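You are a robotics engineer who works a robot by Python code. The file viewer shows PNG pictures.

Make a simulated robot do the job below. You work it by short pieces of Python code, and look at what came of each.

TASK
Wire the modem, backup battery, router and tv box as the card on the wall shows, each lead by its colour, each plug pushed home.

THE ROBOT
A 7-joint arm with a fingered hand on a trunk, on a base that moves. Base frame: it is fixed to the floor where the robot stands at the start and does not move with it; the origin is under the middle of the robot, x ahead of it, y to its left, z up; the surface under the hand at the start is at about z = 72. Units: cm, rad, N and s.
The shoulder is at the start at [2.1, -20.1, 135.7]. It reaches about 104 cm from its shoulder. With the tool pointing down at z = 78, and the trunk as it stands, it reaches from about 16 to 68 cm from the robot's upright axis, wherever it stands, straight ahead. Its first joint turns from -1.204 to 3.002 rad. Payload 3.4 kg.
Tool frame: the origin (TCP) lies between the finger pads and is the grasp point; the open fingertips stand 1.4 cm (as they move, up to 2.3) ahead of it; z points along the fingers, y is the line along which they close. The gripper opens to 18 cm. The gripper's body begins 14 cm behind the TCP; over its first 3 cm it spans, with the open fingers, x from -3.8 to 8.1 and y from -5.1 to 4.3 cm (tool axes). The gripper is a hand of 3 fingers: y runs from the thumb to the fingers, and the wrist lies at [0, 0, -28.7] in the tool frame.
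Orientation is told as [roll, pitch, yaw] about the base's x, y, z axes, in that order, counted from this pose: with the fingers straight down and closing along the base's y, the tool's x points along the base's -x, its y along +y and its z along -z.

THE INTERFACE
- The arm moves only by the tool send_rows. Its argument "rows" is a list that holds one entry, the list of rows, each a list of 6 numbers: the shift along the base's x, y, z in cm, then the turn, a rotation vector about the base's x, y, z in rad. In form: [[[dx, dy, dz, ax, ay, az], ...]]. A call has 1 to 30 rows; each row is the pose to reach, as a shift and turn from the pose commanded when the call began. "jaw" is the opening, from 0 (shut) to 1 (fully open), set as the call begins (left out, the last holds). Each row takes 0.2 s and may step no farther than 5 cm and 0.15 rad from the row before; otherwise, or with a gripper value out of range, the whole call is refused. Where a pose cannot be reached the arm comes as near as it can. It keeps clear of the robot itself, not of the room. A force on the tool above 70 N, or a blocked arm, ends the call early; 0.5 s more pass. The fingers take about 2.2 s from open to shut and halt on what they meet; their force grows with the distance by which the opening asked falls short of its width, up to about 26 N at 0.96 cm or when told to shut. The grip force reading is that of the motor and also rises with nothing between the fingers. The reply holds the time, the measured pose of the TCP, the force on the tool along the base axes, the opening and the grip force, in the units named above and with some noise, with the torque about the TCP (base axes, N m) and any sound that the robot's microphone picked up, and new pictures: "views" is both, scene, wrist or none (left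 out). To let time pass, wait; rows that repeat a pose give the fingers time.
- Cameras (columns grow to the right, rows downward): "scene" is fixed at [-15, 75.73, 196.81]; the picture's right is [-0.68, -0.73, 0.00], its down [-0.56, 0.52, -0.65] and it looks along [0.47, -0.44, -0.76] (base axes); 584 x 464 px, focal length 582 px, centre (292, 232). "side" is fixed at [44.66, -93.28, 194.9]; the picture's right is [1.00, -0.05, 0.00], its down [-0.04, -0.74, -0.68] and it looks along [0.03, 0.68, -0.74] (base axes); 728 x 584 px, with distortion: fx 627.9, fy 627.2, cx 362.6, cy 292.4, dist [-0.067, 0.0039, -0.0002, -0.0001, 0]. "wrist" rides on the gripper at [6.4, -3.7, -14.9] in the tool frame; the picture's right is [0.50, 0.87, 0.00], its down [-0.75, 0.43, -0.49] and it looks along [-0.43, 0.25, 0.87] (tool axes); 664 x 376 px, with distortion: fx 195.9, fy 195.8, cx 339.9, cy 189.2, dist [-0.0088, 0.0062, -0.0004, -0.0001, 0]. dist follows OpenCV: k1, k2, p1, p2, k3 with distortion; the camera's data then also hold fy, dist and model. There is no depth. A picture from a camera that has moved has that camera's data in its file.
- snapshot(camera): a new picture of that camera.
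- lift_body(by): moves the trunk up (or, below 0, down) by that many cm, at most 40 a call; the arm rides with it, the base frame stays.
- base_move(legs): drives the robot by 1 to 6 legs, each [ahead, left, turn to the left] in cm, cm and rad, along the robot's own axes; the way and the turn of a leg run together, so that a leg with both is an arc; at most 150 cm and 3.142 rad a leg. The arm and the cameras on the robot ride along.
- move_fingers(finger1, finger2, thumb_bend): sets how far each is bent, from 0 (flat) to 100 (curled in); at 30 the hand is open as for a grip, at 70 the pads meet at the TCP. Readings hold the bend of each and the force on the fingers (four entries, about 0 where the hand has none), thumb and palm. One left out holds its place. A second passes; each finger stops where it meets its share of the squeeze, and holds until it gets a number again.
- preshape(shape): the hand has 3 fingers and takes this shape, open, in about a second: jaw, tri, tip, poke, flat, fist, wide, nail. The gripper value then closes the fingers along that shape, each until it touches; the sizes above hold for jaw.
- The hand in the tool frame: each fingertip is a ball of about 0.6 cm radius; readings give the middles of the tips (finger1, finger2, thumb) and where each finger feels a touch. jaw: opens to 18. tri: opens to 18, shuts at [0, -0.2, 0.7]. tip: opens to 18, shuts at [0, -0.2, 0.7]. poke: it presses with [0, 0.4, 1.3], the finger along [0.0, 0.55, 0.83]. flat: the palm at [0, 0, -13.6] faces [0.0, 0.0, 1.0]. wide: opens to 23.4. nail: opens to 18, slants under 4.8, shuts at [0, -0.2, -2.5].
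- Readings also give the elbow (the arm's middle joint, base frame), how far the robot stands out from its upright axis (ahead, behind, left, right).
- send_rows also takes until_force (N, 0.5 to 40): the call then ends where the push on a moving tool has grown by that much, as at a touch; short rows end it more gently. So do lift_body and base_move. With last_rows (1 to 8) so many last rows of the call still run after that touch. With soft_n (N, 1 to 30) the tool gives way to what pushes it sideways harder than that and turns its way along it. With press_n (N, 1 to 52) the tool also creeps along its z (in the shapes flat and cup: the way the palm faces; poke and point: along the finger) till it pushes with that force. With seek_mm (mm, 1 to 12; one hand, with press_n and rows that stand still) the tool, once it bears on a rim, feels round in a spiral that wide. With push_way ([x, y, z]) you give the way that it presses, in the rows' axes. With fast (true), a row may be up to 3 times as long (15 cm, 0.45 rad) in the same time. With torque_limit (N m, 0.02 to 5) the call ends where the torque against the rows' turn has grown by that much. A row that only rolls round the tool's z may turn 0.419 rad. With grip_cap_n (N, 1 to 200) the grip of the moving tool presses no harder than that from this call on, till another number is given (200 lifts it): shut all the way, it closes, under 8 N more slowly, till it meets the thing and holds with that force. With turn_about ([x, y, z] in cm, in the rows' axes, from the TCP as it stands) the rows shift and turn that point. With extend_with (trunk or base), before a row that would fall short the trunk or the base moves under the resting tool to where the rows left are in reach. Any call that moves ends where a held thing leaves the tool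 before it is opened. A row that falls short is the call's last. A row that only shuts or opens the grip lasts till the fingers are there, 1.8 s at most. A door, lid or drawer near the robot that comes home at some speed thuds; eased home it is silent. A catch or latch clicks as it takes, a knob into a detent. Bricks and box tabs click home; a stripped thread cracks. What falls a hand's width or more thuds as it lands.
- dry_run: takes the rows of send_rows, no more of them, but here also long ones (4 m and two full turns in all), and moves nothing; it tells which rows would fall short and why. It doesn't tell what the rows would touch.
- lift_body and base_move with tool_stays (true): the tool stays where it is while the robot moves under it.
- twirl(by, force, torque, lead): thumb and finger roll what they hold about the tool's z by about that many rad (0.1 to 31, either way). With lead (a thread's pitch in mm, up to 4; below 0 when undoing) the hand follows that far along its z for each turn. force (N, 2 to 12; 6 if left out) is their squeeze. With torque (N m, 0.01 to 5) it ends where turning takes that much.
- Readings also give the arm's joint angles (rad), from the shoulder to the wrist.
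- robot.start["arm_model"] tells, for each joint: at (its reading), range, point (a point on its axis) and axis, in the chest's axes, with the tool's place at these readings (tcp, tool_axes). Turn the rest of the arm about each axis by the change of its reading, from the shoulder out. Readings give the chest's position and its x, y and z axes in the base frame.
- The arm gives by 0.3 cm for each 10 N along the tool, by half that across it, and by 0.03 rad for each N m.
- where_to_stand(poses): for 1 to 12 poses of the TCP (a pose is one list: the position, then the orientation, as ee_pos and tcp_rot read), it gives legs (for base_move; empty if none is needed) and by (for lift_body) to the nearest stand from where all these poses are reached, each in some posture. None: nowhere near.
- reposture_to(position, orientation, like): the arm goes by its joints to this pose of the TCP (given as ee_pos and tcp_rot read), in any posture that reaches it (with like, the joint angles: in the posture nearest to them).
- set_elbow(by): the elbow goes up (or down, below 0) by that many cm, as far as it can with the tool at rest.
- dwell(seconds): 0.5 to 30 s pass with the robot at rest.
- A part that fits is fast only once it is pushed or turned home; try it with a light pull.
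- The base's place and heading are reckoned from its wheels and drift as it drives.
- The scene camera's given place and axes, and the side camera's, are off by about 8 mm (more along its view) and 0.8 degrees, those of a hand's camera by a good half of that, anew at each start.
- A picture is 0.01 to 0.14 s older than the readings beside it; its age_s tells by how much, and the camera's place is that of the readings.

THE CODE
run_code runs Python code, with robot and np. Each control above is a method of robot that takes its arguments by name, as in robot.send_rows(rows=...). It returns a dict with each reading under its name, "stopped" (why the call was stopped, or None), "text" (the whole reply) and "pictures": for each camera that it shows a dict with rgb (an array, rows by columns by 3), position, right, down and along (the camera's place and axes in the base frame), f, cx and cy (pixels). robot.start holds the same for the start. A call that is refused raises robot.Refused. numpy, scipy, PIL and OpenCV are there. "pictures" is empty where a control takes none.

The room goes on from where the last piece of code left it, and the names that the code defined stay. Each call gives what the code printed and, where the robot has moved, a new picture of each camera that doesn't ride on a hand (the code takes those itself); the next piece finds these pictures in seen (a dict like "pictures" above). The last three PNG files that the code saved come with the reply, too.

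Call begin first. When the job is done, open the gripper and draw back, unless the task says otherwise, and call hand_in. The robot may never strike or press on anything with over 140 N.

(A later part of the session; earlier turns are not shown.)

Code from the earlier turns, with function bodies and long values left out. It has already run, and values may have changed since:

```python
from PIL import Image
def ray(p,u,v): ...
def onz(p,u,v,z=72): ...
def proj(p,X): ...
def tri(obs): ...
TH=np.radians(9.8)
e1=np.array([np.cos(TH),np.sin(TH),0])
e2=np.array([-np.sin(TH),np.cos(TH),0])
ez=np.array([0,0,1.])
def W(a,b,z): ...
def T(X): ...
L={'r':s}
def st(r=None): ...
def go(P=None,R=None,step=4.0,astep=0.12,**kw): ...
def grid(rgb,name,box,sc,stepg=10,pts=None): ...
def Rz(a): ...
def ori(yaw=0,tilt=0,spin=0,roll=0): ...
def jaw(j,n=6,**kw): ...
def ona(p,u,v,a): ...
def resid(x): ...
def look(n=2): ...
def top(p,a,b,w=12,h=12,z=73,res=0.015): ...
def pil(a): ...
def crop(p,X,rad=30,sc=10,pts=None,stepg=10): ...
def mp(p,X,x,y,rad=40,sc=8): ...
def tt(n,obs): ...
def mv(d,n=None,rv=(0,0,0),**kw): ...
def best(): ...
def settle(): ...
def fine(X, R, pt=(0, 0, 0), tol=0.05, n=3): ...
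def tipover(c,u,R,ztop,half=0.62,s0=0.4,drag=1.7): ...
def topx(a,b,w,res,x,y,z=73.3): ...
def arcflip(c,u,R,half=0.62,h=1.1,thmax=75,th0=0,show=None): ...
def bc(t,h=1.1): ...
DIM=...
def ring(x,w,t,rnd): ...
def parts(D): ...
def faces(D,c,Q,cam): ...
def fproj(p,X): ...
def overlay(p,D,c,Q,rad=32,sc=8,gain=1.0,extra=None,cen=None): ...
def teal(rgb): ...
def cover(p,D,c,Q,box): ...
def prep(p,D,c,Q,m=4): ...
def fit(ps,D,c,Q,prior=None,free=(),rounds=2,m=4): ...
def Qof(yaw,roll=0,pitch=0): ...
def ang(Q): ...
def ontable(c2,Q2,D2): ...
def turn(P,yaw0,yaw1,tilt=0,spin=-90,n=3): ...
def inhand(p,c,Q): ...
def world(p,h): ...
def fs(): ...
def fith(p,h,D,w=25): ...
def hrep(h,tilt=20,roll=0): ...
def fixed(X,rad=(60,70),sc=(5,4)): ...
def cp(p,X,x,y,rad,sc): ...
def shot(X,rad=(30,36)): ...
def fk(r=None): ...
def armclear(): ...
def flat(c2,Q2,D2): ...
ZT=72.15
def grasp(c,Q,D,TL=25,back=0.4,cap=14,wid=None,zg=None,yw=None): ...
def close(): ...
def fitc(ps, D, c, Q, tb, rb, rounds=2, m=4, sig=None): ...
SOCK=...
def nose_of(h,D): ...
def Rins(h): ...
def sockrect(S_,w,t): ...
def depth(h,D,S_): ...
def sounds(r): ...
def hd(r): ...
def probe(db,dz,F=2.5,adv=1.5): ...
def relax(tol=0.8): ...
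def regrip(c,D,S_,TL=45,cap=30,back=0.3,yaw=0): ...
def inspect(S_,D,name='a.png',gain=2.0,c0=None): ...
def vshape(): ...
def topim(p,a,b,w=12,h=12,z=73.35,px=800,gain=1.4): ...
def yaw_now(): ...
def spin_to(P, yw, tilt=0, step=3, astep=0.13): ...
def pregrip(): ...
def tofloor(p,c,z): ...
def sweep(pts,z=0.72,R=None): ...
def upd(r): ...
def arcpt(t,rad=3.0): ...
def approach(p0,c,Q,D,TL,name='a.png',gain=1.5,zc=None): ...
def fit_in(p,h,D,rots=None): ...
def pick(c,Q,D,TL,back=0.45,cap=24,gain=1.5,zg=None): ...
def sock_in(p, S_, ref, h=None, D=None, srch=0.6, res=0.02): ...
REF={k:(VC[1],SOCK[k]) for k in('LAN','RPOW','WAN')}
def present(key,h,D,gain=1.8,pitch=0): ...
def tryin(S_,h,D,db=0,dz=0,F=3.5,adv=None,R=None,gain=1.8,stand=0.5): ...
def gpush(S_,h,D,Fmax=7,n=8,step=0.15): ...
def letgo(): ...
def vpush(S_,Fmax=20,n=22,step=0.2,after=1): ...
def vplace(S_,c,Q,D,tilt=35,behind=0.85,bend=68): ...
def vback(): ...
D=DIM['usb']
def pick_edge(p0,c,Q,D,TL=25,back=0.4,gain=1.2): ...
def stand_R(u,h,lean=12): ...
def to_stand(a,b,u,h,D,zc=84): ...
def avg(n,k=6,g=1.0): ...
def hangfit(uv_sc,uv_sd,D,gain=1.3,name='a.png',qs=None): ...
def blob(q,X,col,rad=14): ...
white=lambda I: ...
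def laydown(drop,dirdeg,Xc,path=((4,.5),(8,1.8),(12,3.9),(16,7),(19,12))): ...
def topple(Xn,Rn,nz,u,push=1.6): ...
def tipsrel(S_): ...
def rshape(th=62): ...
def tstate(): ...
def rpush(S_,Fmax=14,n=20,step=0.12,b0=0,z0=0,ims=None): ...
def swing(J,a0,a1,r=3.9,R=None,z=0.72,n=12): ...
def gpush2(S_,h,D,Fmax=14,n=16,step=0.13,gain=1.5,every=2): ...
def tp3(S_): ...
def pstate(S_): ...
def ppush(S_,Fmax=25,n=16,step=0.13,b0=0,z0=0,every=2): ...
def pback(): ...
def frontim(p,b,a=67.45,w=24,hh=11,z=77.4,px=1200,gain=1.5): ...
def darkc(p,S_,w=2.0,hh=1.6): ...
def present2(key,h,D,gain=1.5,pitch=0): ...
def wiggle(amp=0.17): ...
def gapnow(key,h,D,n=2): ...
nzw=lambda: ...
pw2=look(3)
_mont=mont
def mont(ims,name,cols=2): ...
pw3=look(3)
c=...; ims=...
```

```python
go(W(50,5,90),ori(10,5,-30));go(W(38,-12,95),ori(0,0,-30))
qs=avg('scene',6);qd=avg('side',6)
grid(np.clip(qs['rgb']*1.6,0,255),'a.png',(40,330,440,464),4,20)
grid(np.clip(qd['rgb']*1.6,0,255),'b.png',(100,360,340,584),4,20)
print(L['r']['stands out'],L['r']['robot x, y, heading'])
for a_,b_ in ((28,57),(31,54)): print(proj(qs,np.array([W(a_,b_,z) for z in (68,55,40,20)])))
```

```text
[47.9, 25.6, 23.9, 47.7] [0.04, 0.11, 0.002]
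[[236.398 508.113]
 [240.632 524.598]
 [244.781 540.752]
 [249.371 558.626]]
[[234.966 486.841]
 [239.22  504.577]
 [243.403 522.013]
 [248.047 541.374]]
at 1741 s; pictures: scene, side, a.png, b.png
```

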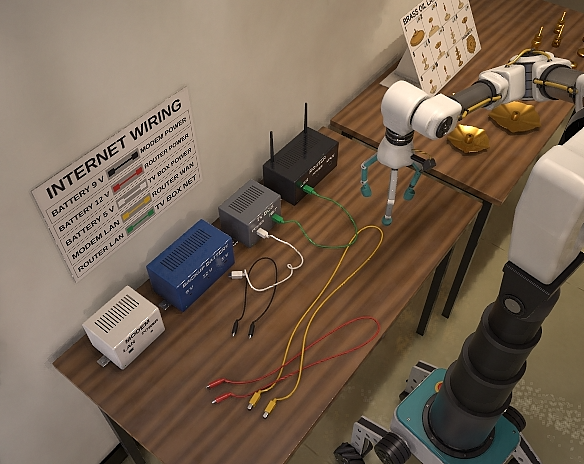

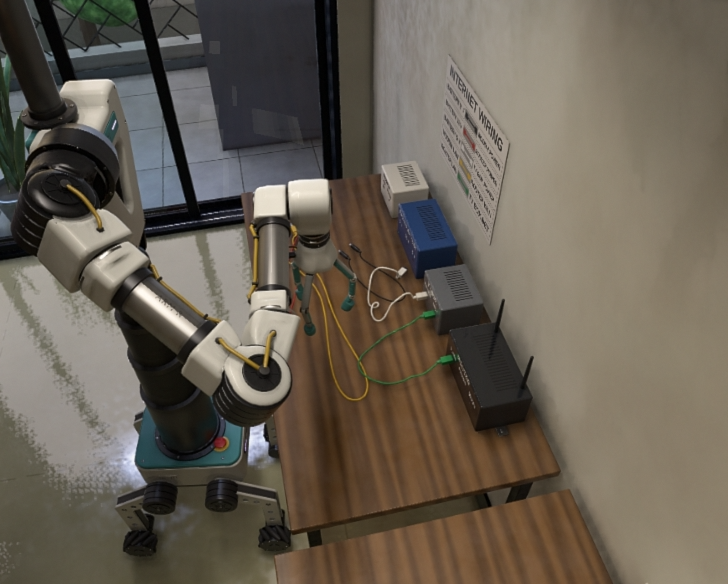

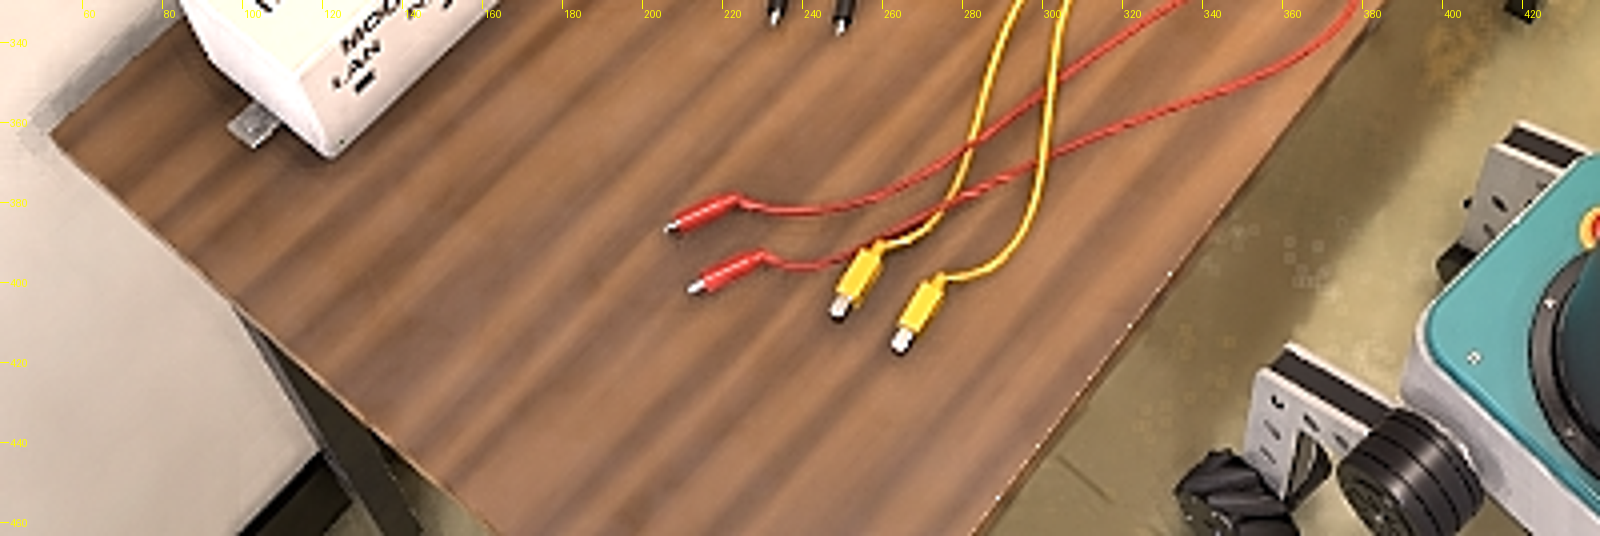

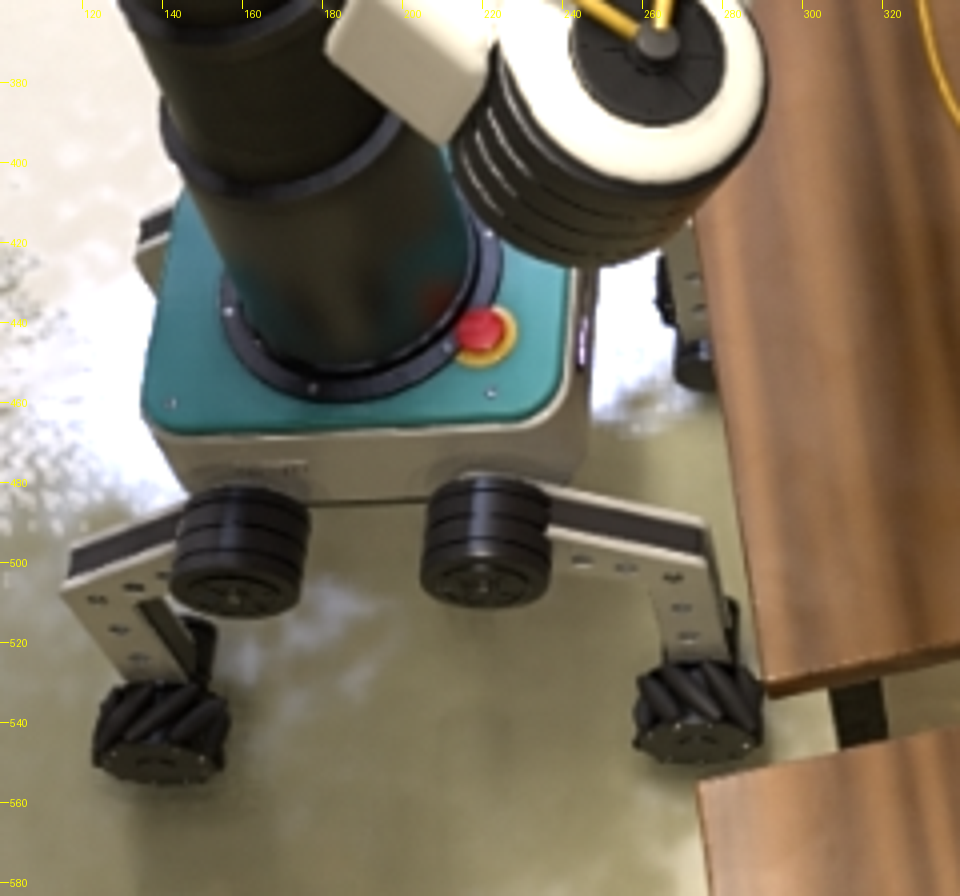

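```python
def onb(p,u,v,b):
    o,d=ray(p,u,v);return o+d*(b-o@e2)/(d@e2)
print('corners',T(onz(qd,290,531,ZT)),T(onz(qd,559,473,ZT)),T(onz(qs,52,362,ZT)),T(onz(qd,241,194,ZT)))
for b_ in (-49,-47,-45): print(b_,T(onb(qd,307,532,b_)),T(onb(qd,309,545,b_)),T(onb(qd,321,543,b_)))
for b_ in (58,56,54): print(b_,T(onb(qs,101,410,b_)),T(onb(qs,133,464,b_)),T(onb(qs,144,464,b_)))
print('wheel',T(onz(qd,290,540,5)),onz(qd,290,540,5),onz(qd,122,545,5))
```

```text
corners [ 24.606 -49.176  72.15 ] [ 81.958 -49.391  72.15 ] [82.73  59.658 72.15 ] [24.73  59.338 72.15 ]
-49 [ 27.864 -49.     69.437] [ 27.804 -49.     62.315] [ 30.36  -49.     62.001]
-47 [ 27.854 -47.     64.471] [ 27.791 -47.     57.066] [ 30.448 -47.     56.74 ]
-45 [ 27.843 -45.     59.504] [ 27.778 -45.     51.818] [ 30.536 -45.     51.479]
58 [74.295 58.    53.567] [75.075 58.    11.698] [65.09  58.    29.808]
56 [82.24  56.    38.628] [83.101 56.    -7.606] [72.075 56.    12.392]
54 [90.185 54.    23.69 ] [ 91.128  54.    -26.911] [79.06  54.    -5.024]
wheel [ 22.268 -24.416   5.   ] [ 26.099 -20.27    5.   ] [-25.131 -20.053   5.   ]
at 1741 s; pictures: none, as the robot has not moved
```

```python
r=upd(robot.base_move(legs=[[-1.5,-0.2,float(TH-0.002)],[0,36,0]]));print(r['stopped'],r['robot x, y, heading'],T([*r['robot x, y, heading'][:2],0]),np.degrees(r['robot x, y, heading'][2]));st()
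print(r['text'][-400:])
```

```text
None [-7.37, 34.01, 0.166] [-1.474 34.768  0.   ] 9.511099399171666
t 1744.5 T [37.992 28.246 94.8  ] rpy [0.003, 0.005, -0.19] F [-0.153 -0.887  0.   ] w 7.45 gf 0.0 stop None q [1.007, 0.635, -1.375, 2.304, 1.131, -1.754, 0.365]
0.69], [-4.36, 2.6, 0.76], [-0.01, -5.24, 0.62]]
joint angles: [1.007, 0.635, -1.375, 2.304, 1.131, -1.754, 0.365]
elbow: [29.04, -0.86, 118.68]
trunk travel left (down, up): [-46.4, 7.8]
robot x, y, heading: [-7.37, 34.01, 0.166]
stands out: [47.9, 27.2, 26.6, 48.9]
chest position: [-6.71, 32.58, 135.78]
chest axes: [[0.9866, 0.1633, -0.0057], [-0.1632, 0.9865, 0.0102], [0.0073, -0.0091, 0.9999]]
at 1745 s; pictures: scene, side
```

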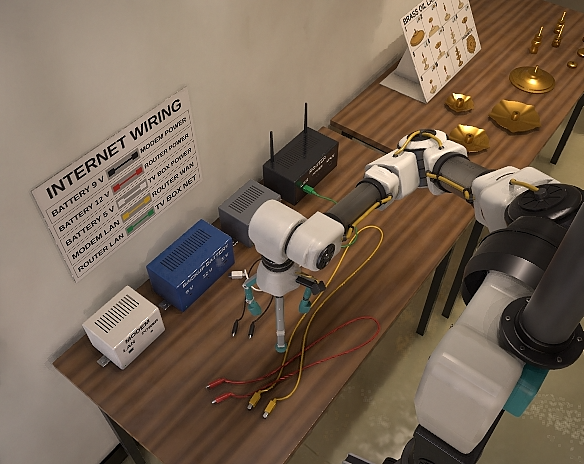

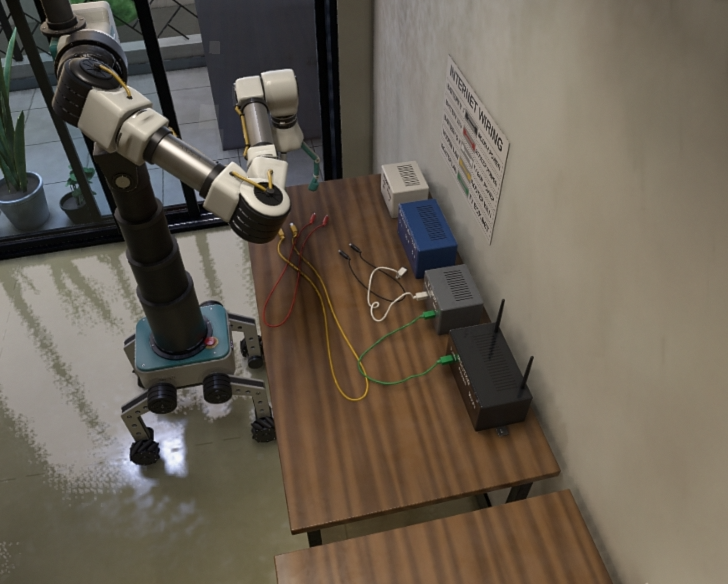

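```python
go(W(52,24,88),ori(0,30,-30));jaw(0.6,10)
VB2=[]
for b,z,tl in ((16,81,48),(24,79,50),(44,79,50)):
    go(W(56,b,82),ori(0,tl,-30));go(W(60 if b>20 else 58,b,z),ori(0,tl,-30));armclear();VB2.append(look(6))
for b in (42,24):
    go(W(58,b,85),ori(0,22,-30));VB2.append(look(4))
mont([frontim(VB2[i],b,px=800) for i,b in ((0,21.5),(1,21.5),(4,21.5),(2,43),(3,43))],'a.png',2)
```

```text
arm clear: table 17.2 wall 41.2 elbow [ 17.682 -11.343 113.196]
arm clear: table 14.4 wall 39.9 elbow [ 20.59   -4.984 109.3  ]
arm clear: table 14.0 wall 39.8 elbow [ 24.604  12.127 105.671]
at 1765 s; pictures: scene, side, a.png
```

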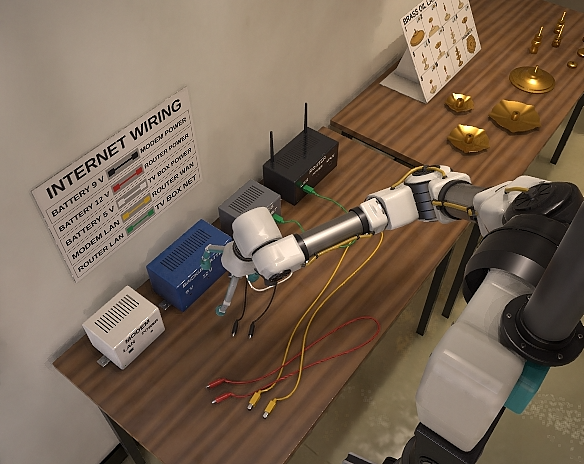

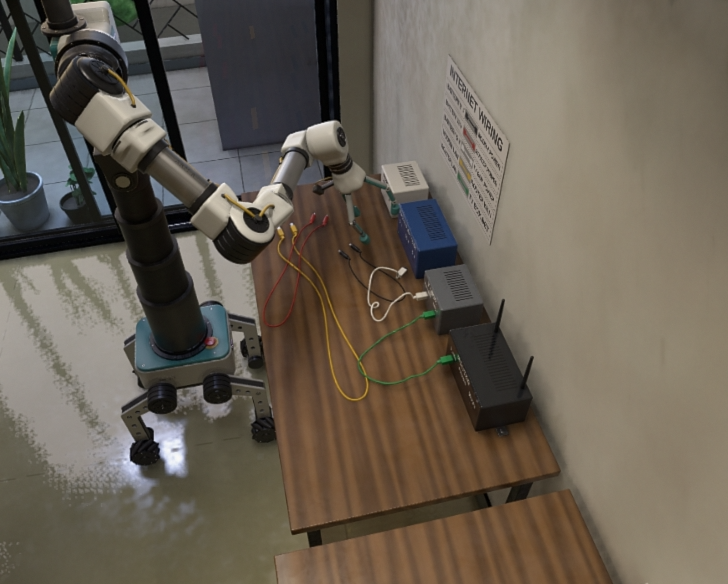

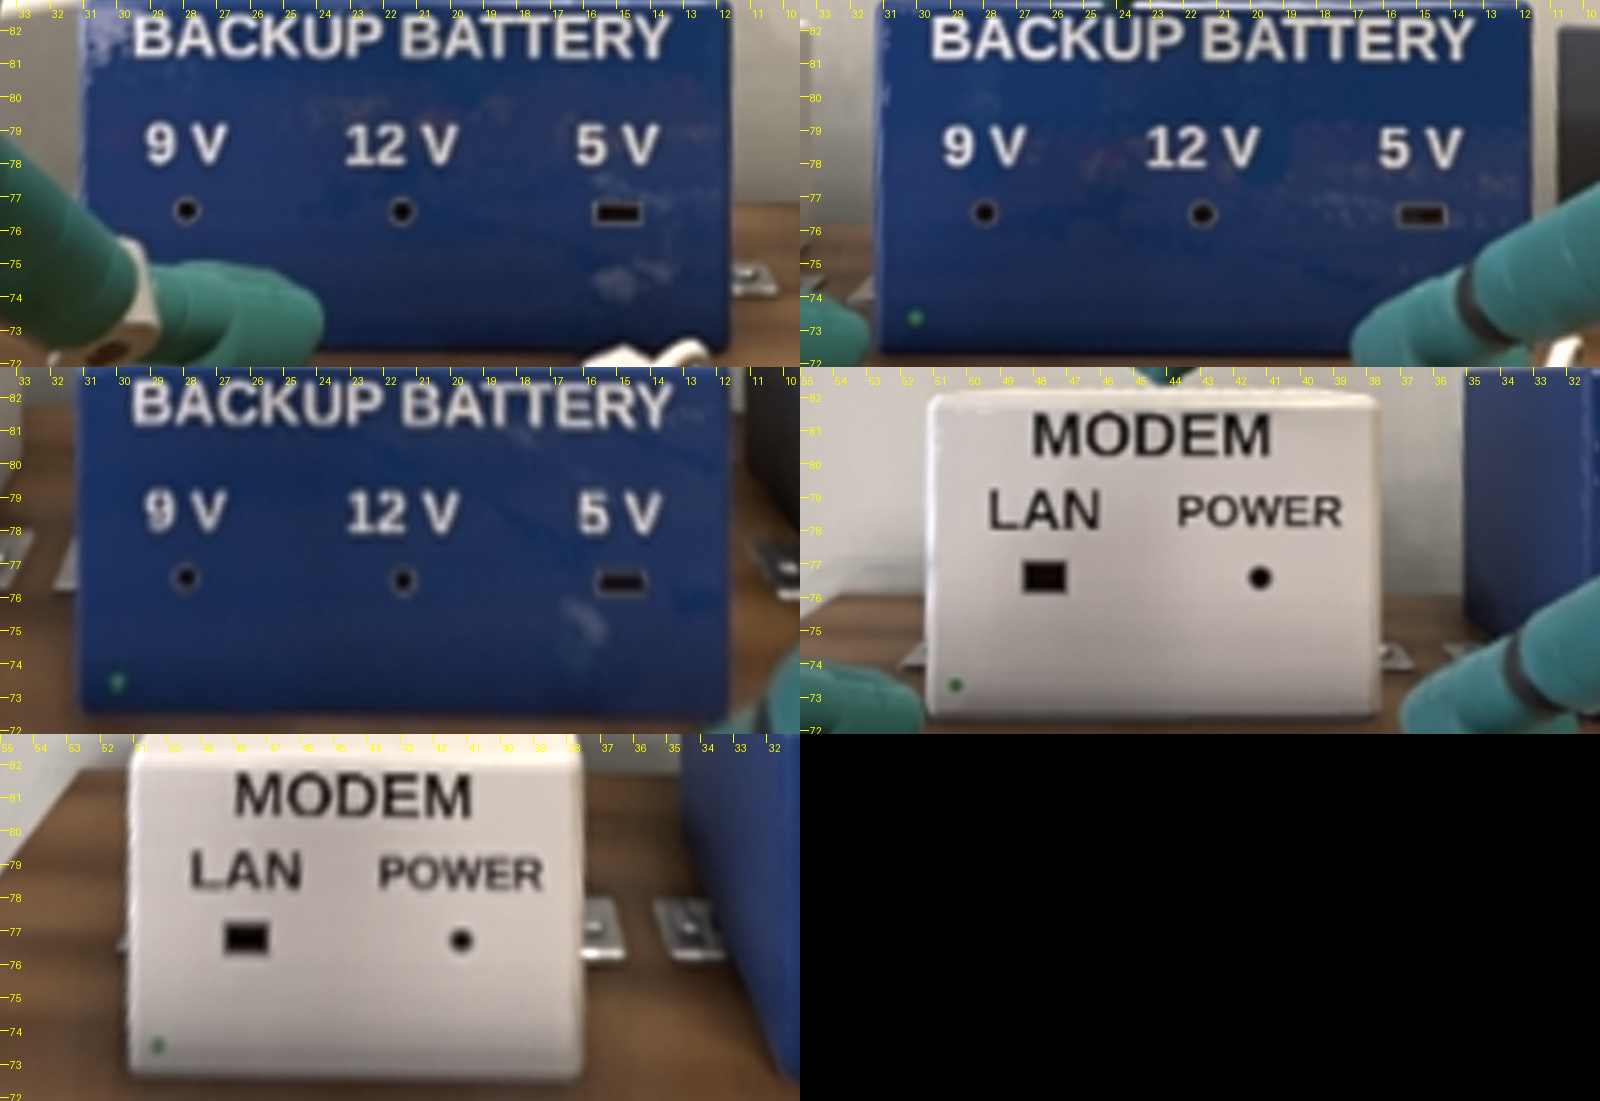

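```python
SOCK0=dict(SOCK);new={}
for key,b,use in (('5V',14.95,[0,1,4]),('12V',21.45,[0,1,4]),('9V',27.95,[0,1,4]),('MPOW',41.25,[2,3]),('MLAN',47.7,[2,3])):
    Xs={k:darkc(VB2[k],W(67.45,b,76.6),2.2,1.7) for k in use}
    X,e=tri([(VB2[k],*proj(VB2[k],Xs[k])[0]) for k in use])
    az=[T(onz(VB2[k],*proj(VB2[k],Xs[k])[0],76.56)) for k in use]
    print(key,T(X),np.round(az,2).tolist());new[key]=(X,Xs)
go(W(52,30,84),ori(30,10,-30));upd(robot.move_fingers(finger1=45,finger2=45,thumb_bend=45));go(W(51,29,78),ori(90,0,-30));pb1=look(4)
topim(pb1,51.5,28,16,16,ZT+.6,900,1.8).save('a.png')
```

```text
5V [67.258 14.918 76.544] [[67.28, 14.97, 76.56], [66.99, 14.96, 76.56], [67.29, 14.91, 76.56]]
12V [67.416 21.42  76.521] [[67.43, 21.43, 76.56], [67.11, 21.45, 76.56], [67.37, 21.41, 76.56]]
9V [67.528 27.932 76.524] [[67.55, 27.93, 76.56], [67.26, 27.91, 76.56], [67.48, 27.9, 76.56]]
MPOW [67.659 41.16  76.517] [[67.5, 41.19, 76.56], [67.61, 41.15, 76.56]]
MLAN [67.727 47.685 76.524] [[67.59, 47.68, 76.56], [67.68, 47.66, 76.56]]
at 1771 s; pictures: scene, side, a.png
```

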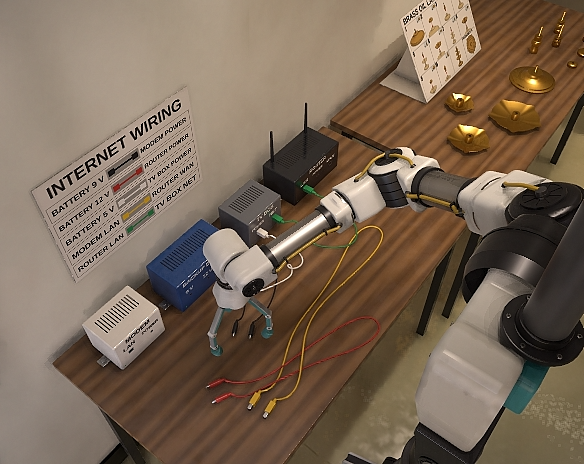

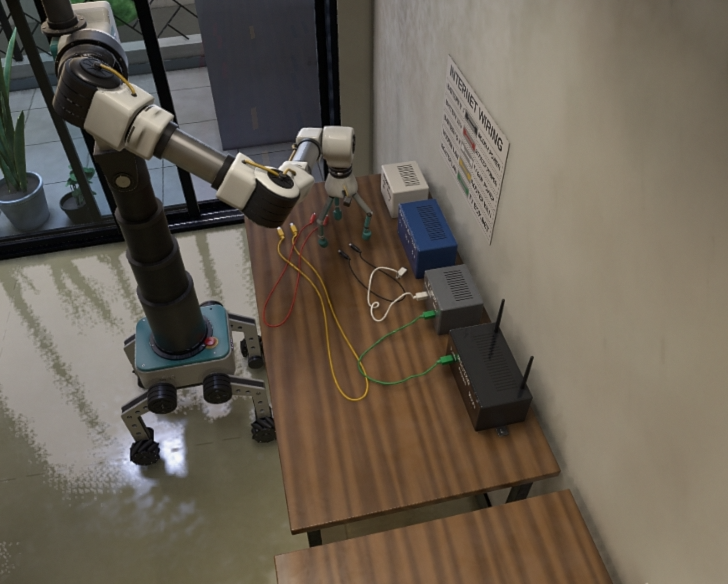

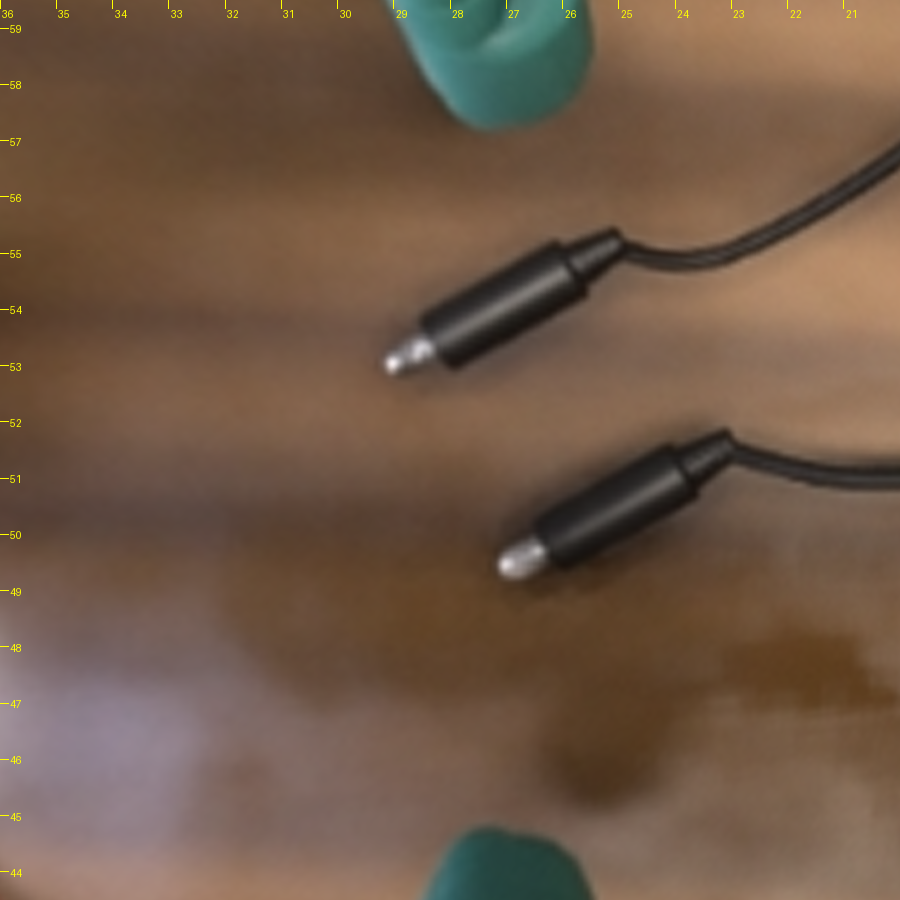

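```python
for key,(a_,b_,k) in {'5V':(67.28,14.94,1),'12V':(67.38,21.43,1),'9V':(67.48,27.92,1),'MPOW':(67.6,41.17,2),'MLAN':(67.67,47.68,2)}.items():
    SOCK[key]=W(a_,b_,76.55);REF[key]=(VB2[k],ona(VB2[k],*proj(VB2[k],new[key][1][k])[0],a_))
best_=[]
for w_ in (0.95,1.05,1.15):
    for L_ in (2.6,2.8):
        Dt=dict(DIM['bar'],w=w_,t=w_,L=L_,nl=0.9,r0=0.38,r1=0.26);c,Q,e=fitc([pb1],Dt,W(50.5,25.05,ZT+w_/2),Qof(117),[e1,e2],[ez],rounds=1);best_.append((e,w_,L_));print(w_,L_,round(e,2),T(c),ang(Q)[0])
DIM['bar']=dict(DIM['bar'],w=1.05,t=1.05,L=2.7,nl=0.9,r0=0.38,r1=0.26);D=DIM['bar']
TL=21
c,Q,ims=approach(pb1,W(50.5,25.05,ZT+.53),Qof(117),D,TL,gain=2.0);print(L['r']['joint angles'])
mont(ims,'a.png')
```

```text
0.95 2.6 6.95 [50.421 25.162 72.625] 118.23710069636803
0.95 2.8 6.81 [50.473 25.07  72.625] 118.24534840499514
1.05 2.6 7.03 [50.433 25.145 72.675] 118.43988349073766
1.05 2.8 6.76 [50.486 25.052 72.675] 118.24637200897958
1.15 2.6 7.15 [50.45  25.122 72.725] 118.29672890783112
1.15 2.8 6.88 [50.498 25.035 72.725] 118.20697772877304
turned 58 q7 -2.536
arm clear: table 26.2 wall 23.3 elbow [ 28.847  -5.584 118.825]
first [50.463 25.096 72.675] [118.132   0.      0.   ] near [50.472 25.057 72.675] [119.244   0.      0.   ] 5.9
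[1.033, 0.632, -1.587, 1.531, 1.489, -1.087, -2.81]
at 1777 s; pictures: scene, side, a.png
```

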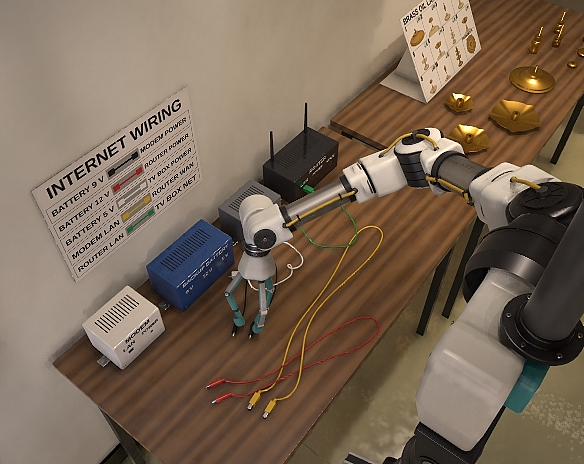

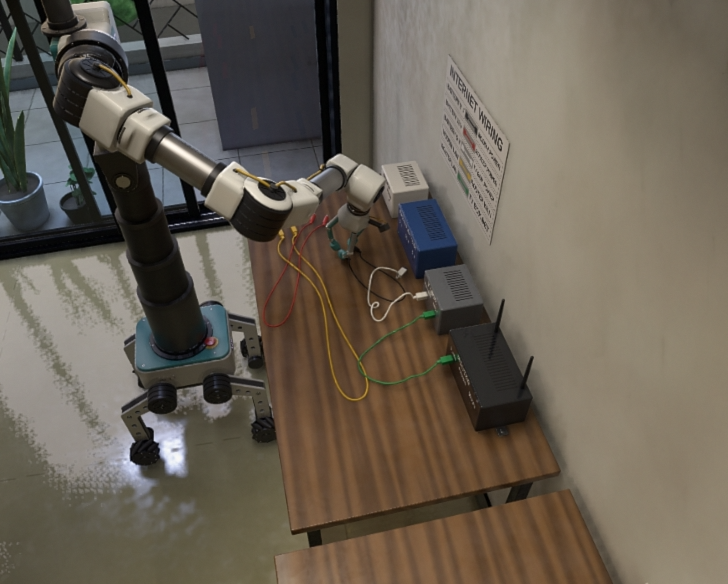

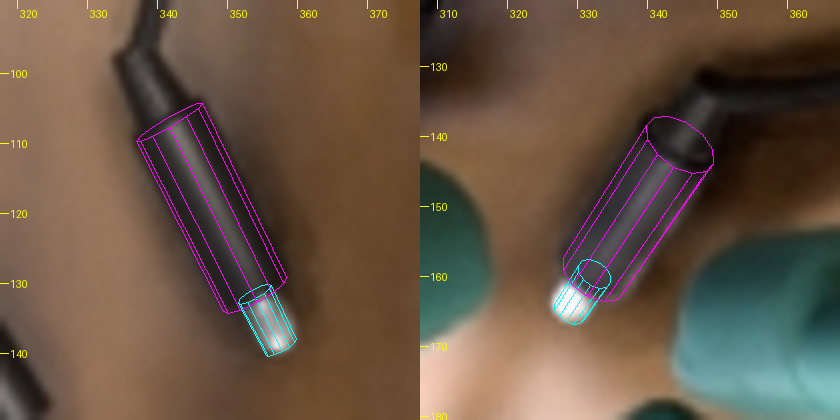

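```python
D['L']=2.75
def grasp2(c,Q,D,TL,back=0.65,cap=18,wid=None,zg=0.95,lift=0.1):
    yw=ang(Q)[0];R=ori(yw,TL,0);f=Rz(np.radians(yw))@e1;lf=np.cross(ez,f);wid=wid or D['w']
    PB=np.array([0,-0.35-wid/2,0.72]);X=c-f*back+lf*0.3;X[2]=ZT+zg+0.2
    go(X+ez*1.8-R@PB,R,step=1);fine(X+ez*1.8,R,PB,n=2);r=mv([0,0,-1.8],9,until_force=1.5,grip_cap_n=cap);settle()
    P,Rt=best();d=X-(P+Rt@PB);d[2]=0;mv(d,2)
    for k in range(10):
        r=upd(robot.dwell(seconds=0.5));ff=r['finger forces'];P,Rt=best();z=(P+Rt@PB)[2]-ZT
        if max(ff[0],ff[1],ff[4])>0.25 or z<0.55: break
        mv([0,0,-0.07],1)
    print('touch at',round(z,2),ff,r['fingertips'])
    mv([0,0,lift],1);settle()
    if np.linalg.norm(np.array(L['r']['fingertips'][0][:2])-[0.8,0.45])>0.3:
        upd(robot.move_fingers(finger1=64));upd(robot.move_fingers(finger1=69));settle()
    mv(-lf*0.3,3);pa=look();print('at grasp',T(pa['Pt']+pa['Rt']@PB-(X-lf*.3)));fs()
    return pa
def pick2(c,Q,D,TL,back=0.65,cap=18,gain=1.5,**kw):
    pa=grasp2(c,Q,D,TL,back=back,cap=cap,**kw);c1,Q1,e=fitc([pa],D,c,Q,[e1,e2],[ez]);print('seen at',T(c1-c),ang(Q1))
    pb=close();c2,Q2,e=fitc([pb],D,c1+pa['Rt'][:,1]*.25,Q1,[e1,e2],[ez]);h=inhand(pb,c2,Q2);hrep(h,TL)
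    mv([0,0,1.2],5);p=look();fs();h1,e=fit_in(p,h,D);hrep(h1,TL);L['pb']=pb;L['pl']=p
    return h,h1,[overlay(pa,D,c1,Q1,30,7,gain),overlay(pb,D,c2,Q2,30,7,gain),overlay(p,D,*world(p,h1),30,7,gain),crop(dict(p,rgb=p['rgb']*gain),world(p,h1)[0],30,7)]
h0,h,ims=pick2(c,Q,D,TL,back=0.6,cap=16,gain=2.2)
mont(ims,'a.png',4)
```

```text
touch at 0.87 [2.0, 0.0, 0.0, 0.0, 0.0, 0.1] [[0.71, 0.5, 0.7], [-0.67, 0.34, 0.74], [0.02, -3.04, 0.73]]
at grasp [ 0.02  -0.074 -0.243]
ff [0.0, 0.1, 0.0] gf 0.0 tips [[0.68, 0.51, 0.65], [-0.67, 0.34, 0.74], [0.02, -3.04, 0.73]] touch None F [ 0.225 -0.11  -0.13 ]
seen at [0.09  0.029 0.   ] [120.667   0.      0.   ]
ff [5.2, 4.0, 0.0] gf 8.4 tips [[0.57, 0.28, 0.69], [-0.68, 0.32, 0.75], [-0.04, -1.62, 0.86]] touch [[0.56, -0.25, 0.82], [-0.72, -0.19, 1.41], [0.05, -1.32, 1.01]] F [-0.964 -0.178  1.4  ]
in hand c [-0.471 -0.696  1.366] yaw,pitch,roll [ 4.468  0.085 -0.129]
ff [4.7, 3.3, 0.1] gf 7.9 tips [[0.62, 0.1, 0.68], [-0.49, 0.17, 0.68], [-0.01, -1.71, 0.92]] touch [[0.61, -0.15, 0.81], [-0.62, -0.1, 1.3], [0.12, -1.29, 0.98]] F [-0.063 -0.07  -0.24 ]
in hand c [-0.407 -0.737  1.401] yaw,pitch,roll [ 5.44   2.857 -0.105]
at 1796 s; pictures: scene, side, a.png
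```

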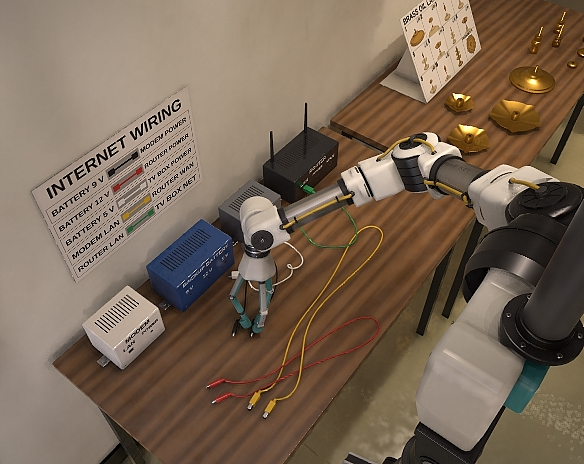

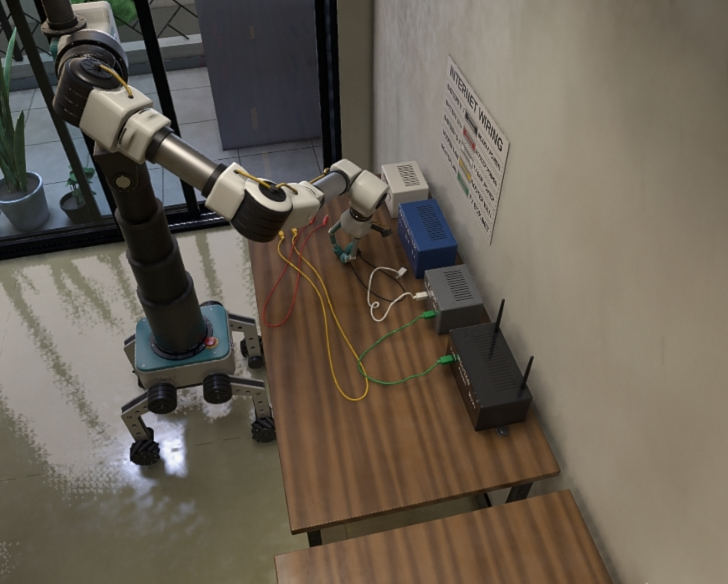

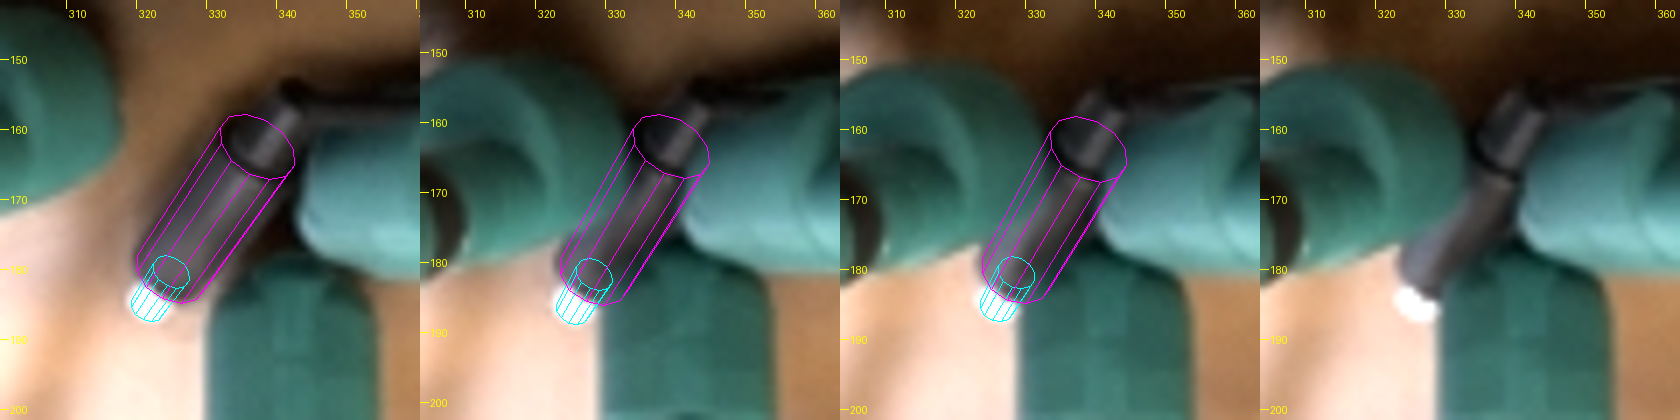

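```python
mv([0,0,2.5],3)
go(W(47,34,77),ori(95,TL,0),step=1.5,astep=.1);go(W(48,43,77.5),ori(60,TL,0),step=1.5,astep=.1);go(W(55,45,78),ori(15,TL,0),step=1.5,astep=.1);go(W(60,41.5,77.5),ori(-4,TL,0),step=1.5,astep=.1)
p=look(4);fs()
hL,e=fit_in(p,h,D,[ez]);print(e,end=' ');hrep(hL,TL);h1,e=fit_in(p,h,D);print(e,end=' ');hrep(h1,TL)
mont([overlay(p,D,*world(p,hL),30,9,1.8),overlay(p,D,*world(p,h1),30,9,1.8),crop(dict(p,rgb=p['rgb']*1.8),world(p,h)[0],30,9)],'a.png',3)
```

```text
** EXTRA {'stopped in row 7': 'the held thing left the tool; the commanded pose is now the measured one'}
GO! stopped in row 7: the held thing left the tool; the commanded pose is now the measured one err [-2.778 -1.245 -0.25 ] 
ff [0.1, 0.0, 0.0] gf 0.1 tips [[0.6, 0.32, 0.65], [-0.65, 0.41, 0.7], [0.04, -0.68, 0.68]] touch None F [0.002 0.304 0.21 ]
3.41578176866656 in hand c [-0.426 -0.654  1.377] yaw,pitch,roll [ 7.24   2.866 -0.1  ]
3.3097861359477196 in hand c [-0.445 -0.652  1.368] yaw,pitch,roll [7.29  3.715 0.003]
at 1806 s; pictures: scene, side, a.png
```

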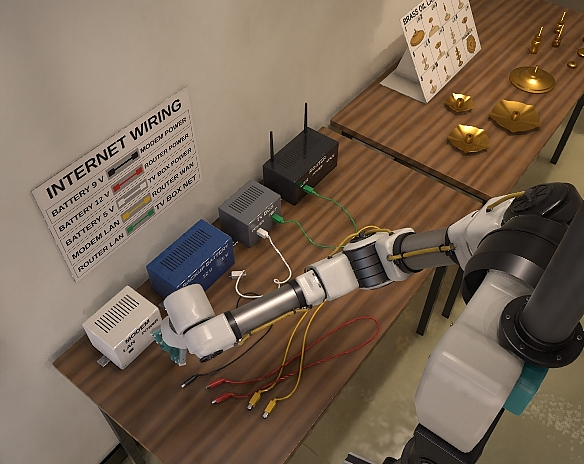

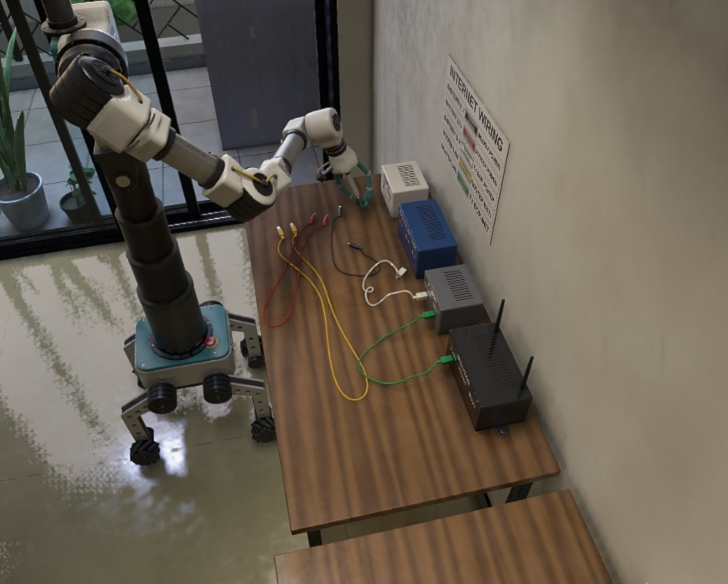

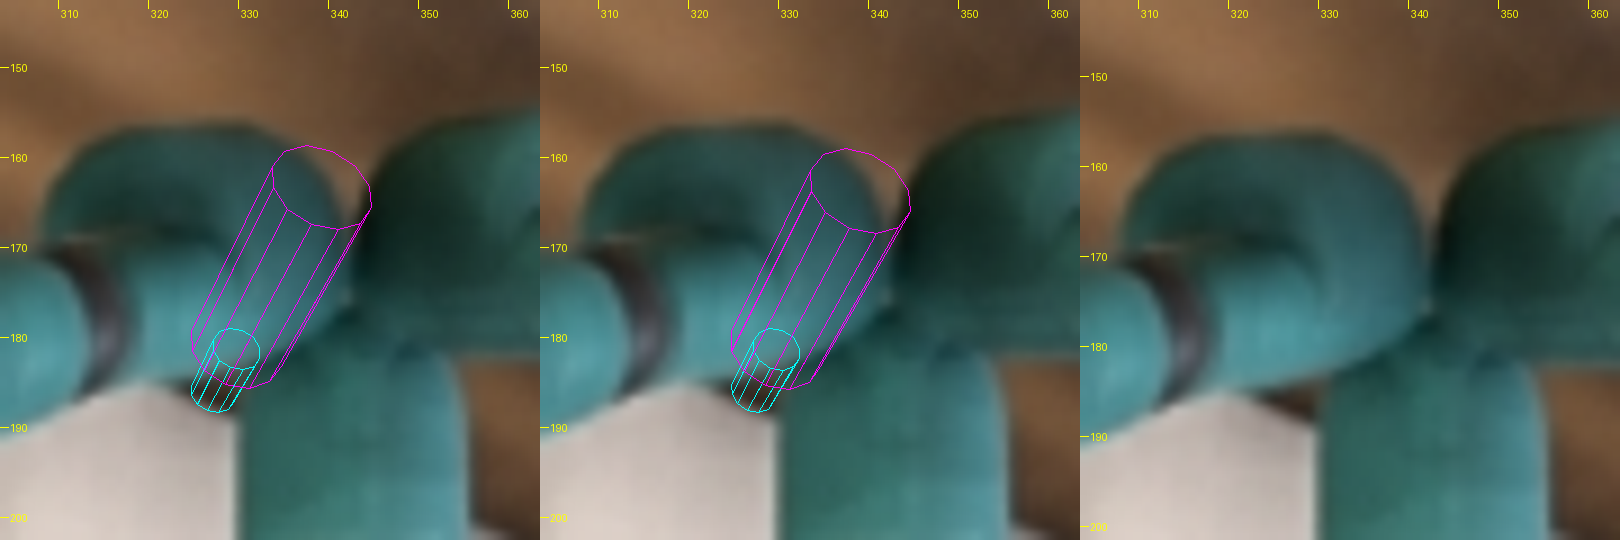

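```python
go(W(54,42,83),ori(10,5,0));upd(robot.preshape(shape='jaw'));upd(robot.move_fingers(finger1=40,finger2=40,thumb_bend=40));go(W(47,36,85),ori(20,0,-30));po=look(3)
topim(po,47,32,44,36,ZT+.4,1320,1.7).save('a.png')
```

```text
at 1812 s; pictures: scene, side, a.png
```

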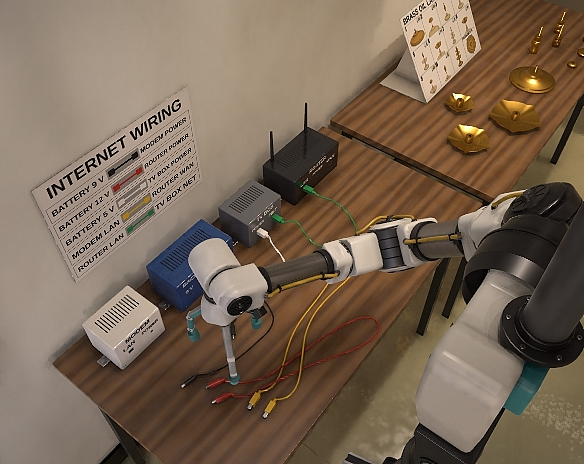

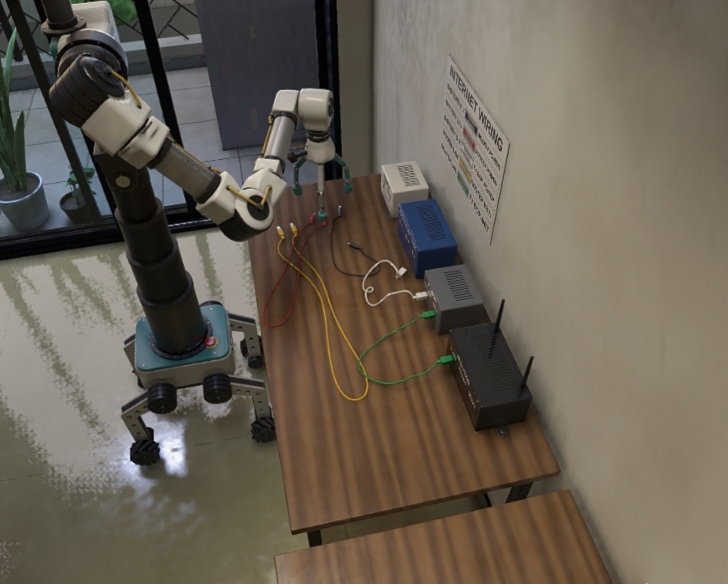

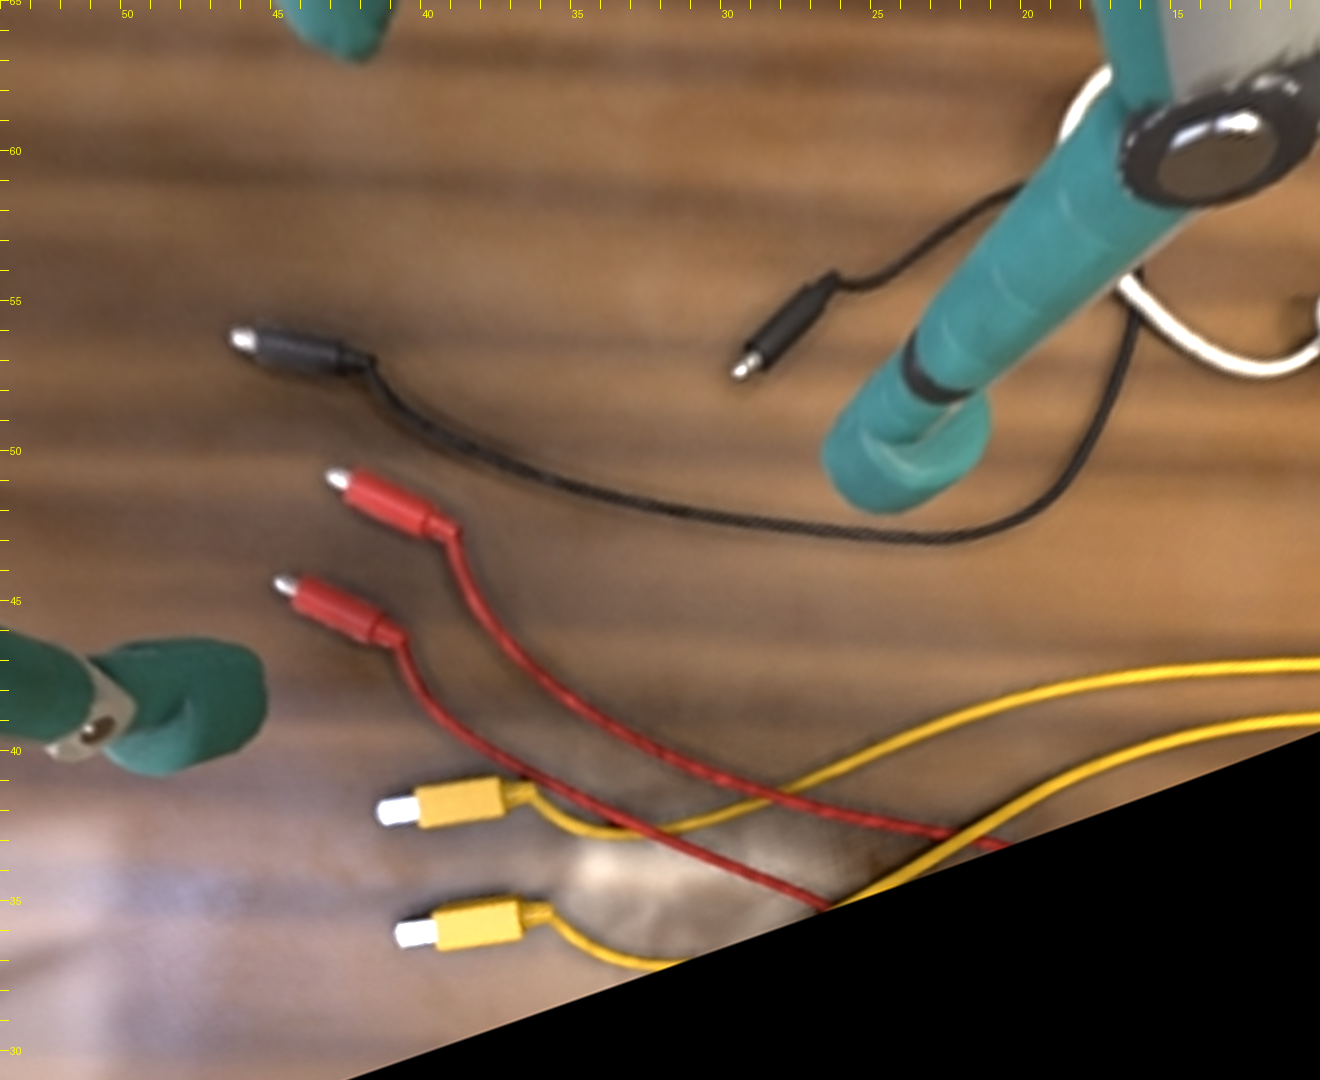

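```python
def graspA(p0,c,Q,D,TL=1,s=0.55,cap=14,gain=2.0,wid=None,press=0.0):
    wid=wid or D['w'];c=c.copy();c,Q,e=fitc([p0],D,c,Q,[e1,e2],[ez]);yw=ang(Q)[0]
    spin_to(c+ez*7,yw-90,0);xs=wid/2+0.42;ys=xs*0.577
    PA=np.array([0,ys-s+D['L']/2,0.72])    # tool point over the plug's middle
    bf=72.9-(xs/0.866+0.65)/0.222; yt=ys-s-D['rl']-0.45; bt=72.9-(-yt+0.85)/0.222
    upd(robot.move_fingers(finger1=bf,finger2=bf,thumb_bend=bt));settle();fs()
    R=ori(yw,TL,-90);go(c+ez*3.0-R@PA,R,step=1.5);p=look();c,Q,e=fitc([p],D,c,Q,[e1,e2],[ez]);ims=[overlay(p,D,c,Q,34,6,gain)];print(T(c),ang(Q),e)
    yw=ang(Q)[0];R=ori(yw,TL,-90);X=c.copy();X[2]=ZT+1.0
    fine(X+ez*1.6,R,PA,n=2);r=mv([0,0,-1.6],8,until_force=1.5,grip_cap_n=cap);settle()
    P,Rt=best();d=X-(P+Rt@PA);d[2]=0;mv(d,2)
    for k in range(12):
        r=upd(robot.dwell(seconds=0.5));ff=r['finger forces'];P,Rt=best();z=(P+Rt@PA)[2]-ZT
        if max(ff[0],ff[1],ff[4])>0.25 or z<0.3: break
        mv([0,0,-0.07],1)
    print('touch at',round(z,2),ff,r['fingertips'])
    if press: mv([0,0,-press],1)
    pa=look();c1,Q1,e=fitc([pa],D,c,Q,[e1,e2],[ez]);print('in tool',inhand(pa,c1,Q1)[0],'wanted',PA,ang(Q1));ims.append(overlay(pa,D,c1,Q1,34,6,gain))
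    return c1,Q1,pa,ims
def hrepA(h,TL=0): print('in hand c',h[0],'yaw,pitch,roll',ang(ori(0,TL,-90)@h[1]))
go(W(53,44,79),ori(20,0,-30));pb2=look(3)
c,Q,pa,ims=graspA(pb2,W(53.3,44,ZT+.53),Qof(80),D);mont(ims,'a.png')
```

```text
turned -1 q7 -0.304
ff [0.1, 0.1, 0.0] gf 0.0 tips [[1.64, 1.0, 0.76], [-1.48, 0.84, 0.75], [-0.06, -2.2, 0.74]] touch None F [-0.005  0.031  0.19 ]
[53.288 43.872 72.68 ] [76.983  0.     0.   ] 6.3860575443672705
touch at 0.62 [0.0, 0.0, 0.0, 0.0, 4.1, 0.0] [[1.64, 1.0, 0.76], [-1.58, 0.86, 0.72], [-0.06, -2.11, 0.79]]
in tool [-0.043  1.467  0.771] wanted [0.   1.37 0.72] [75.449  0.     0.   ]
at 1833 s; pictures: scene, side, a.png
```

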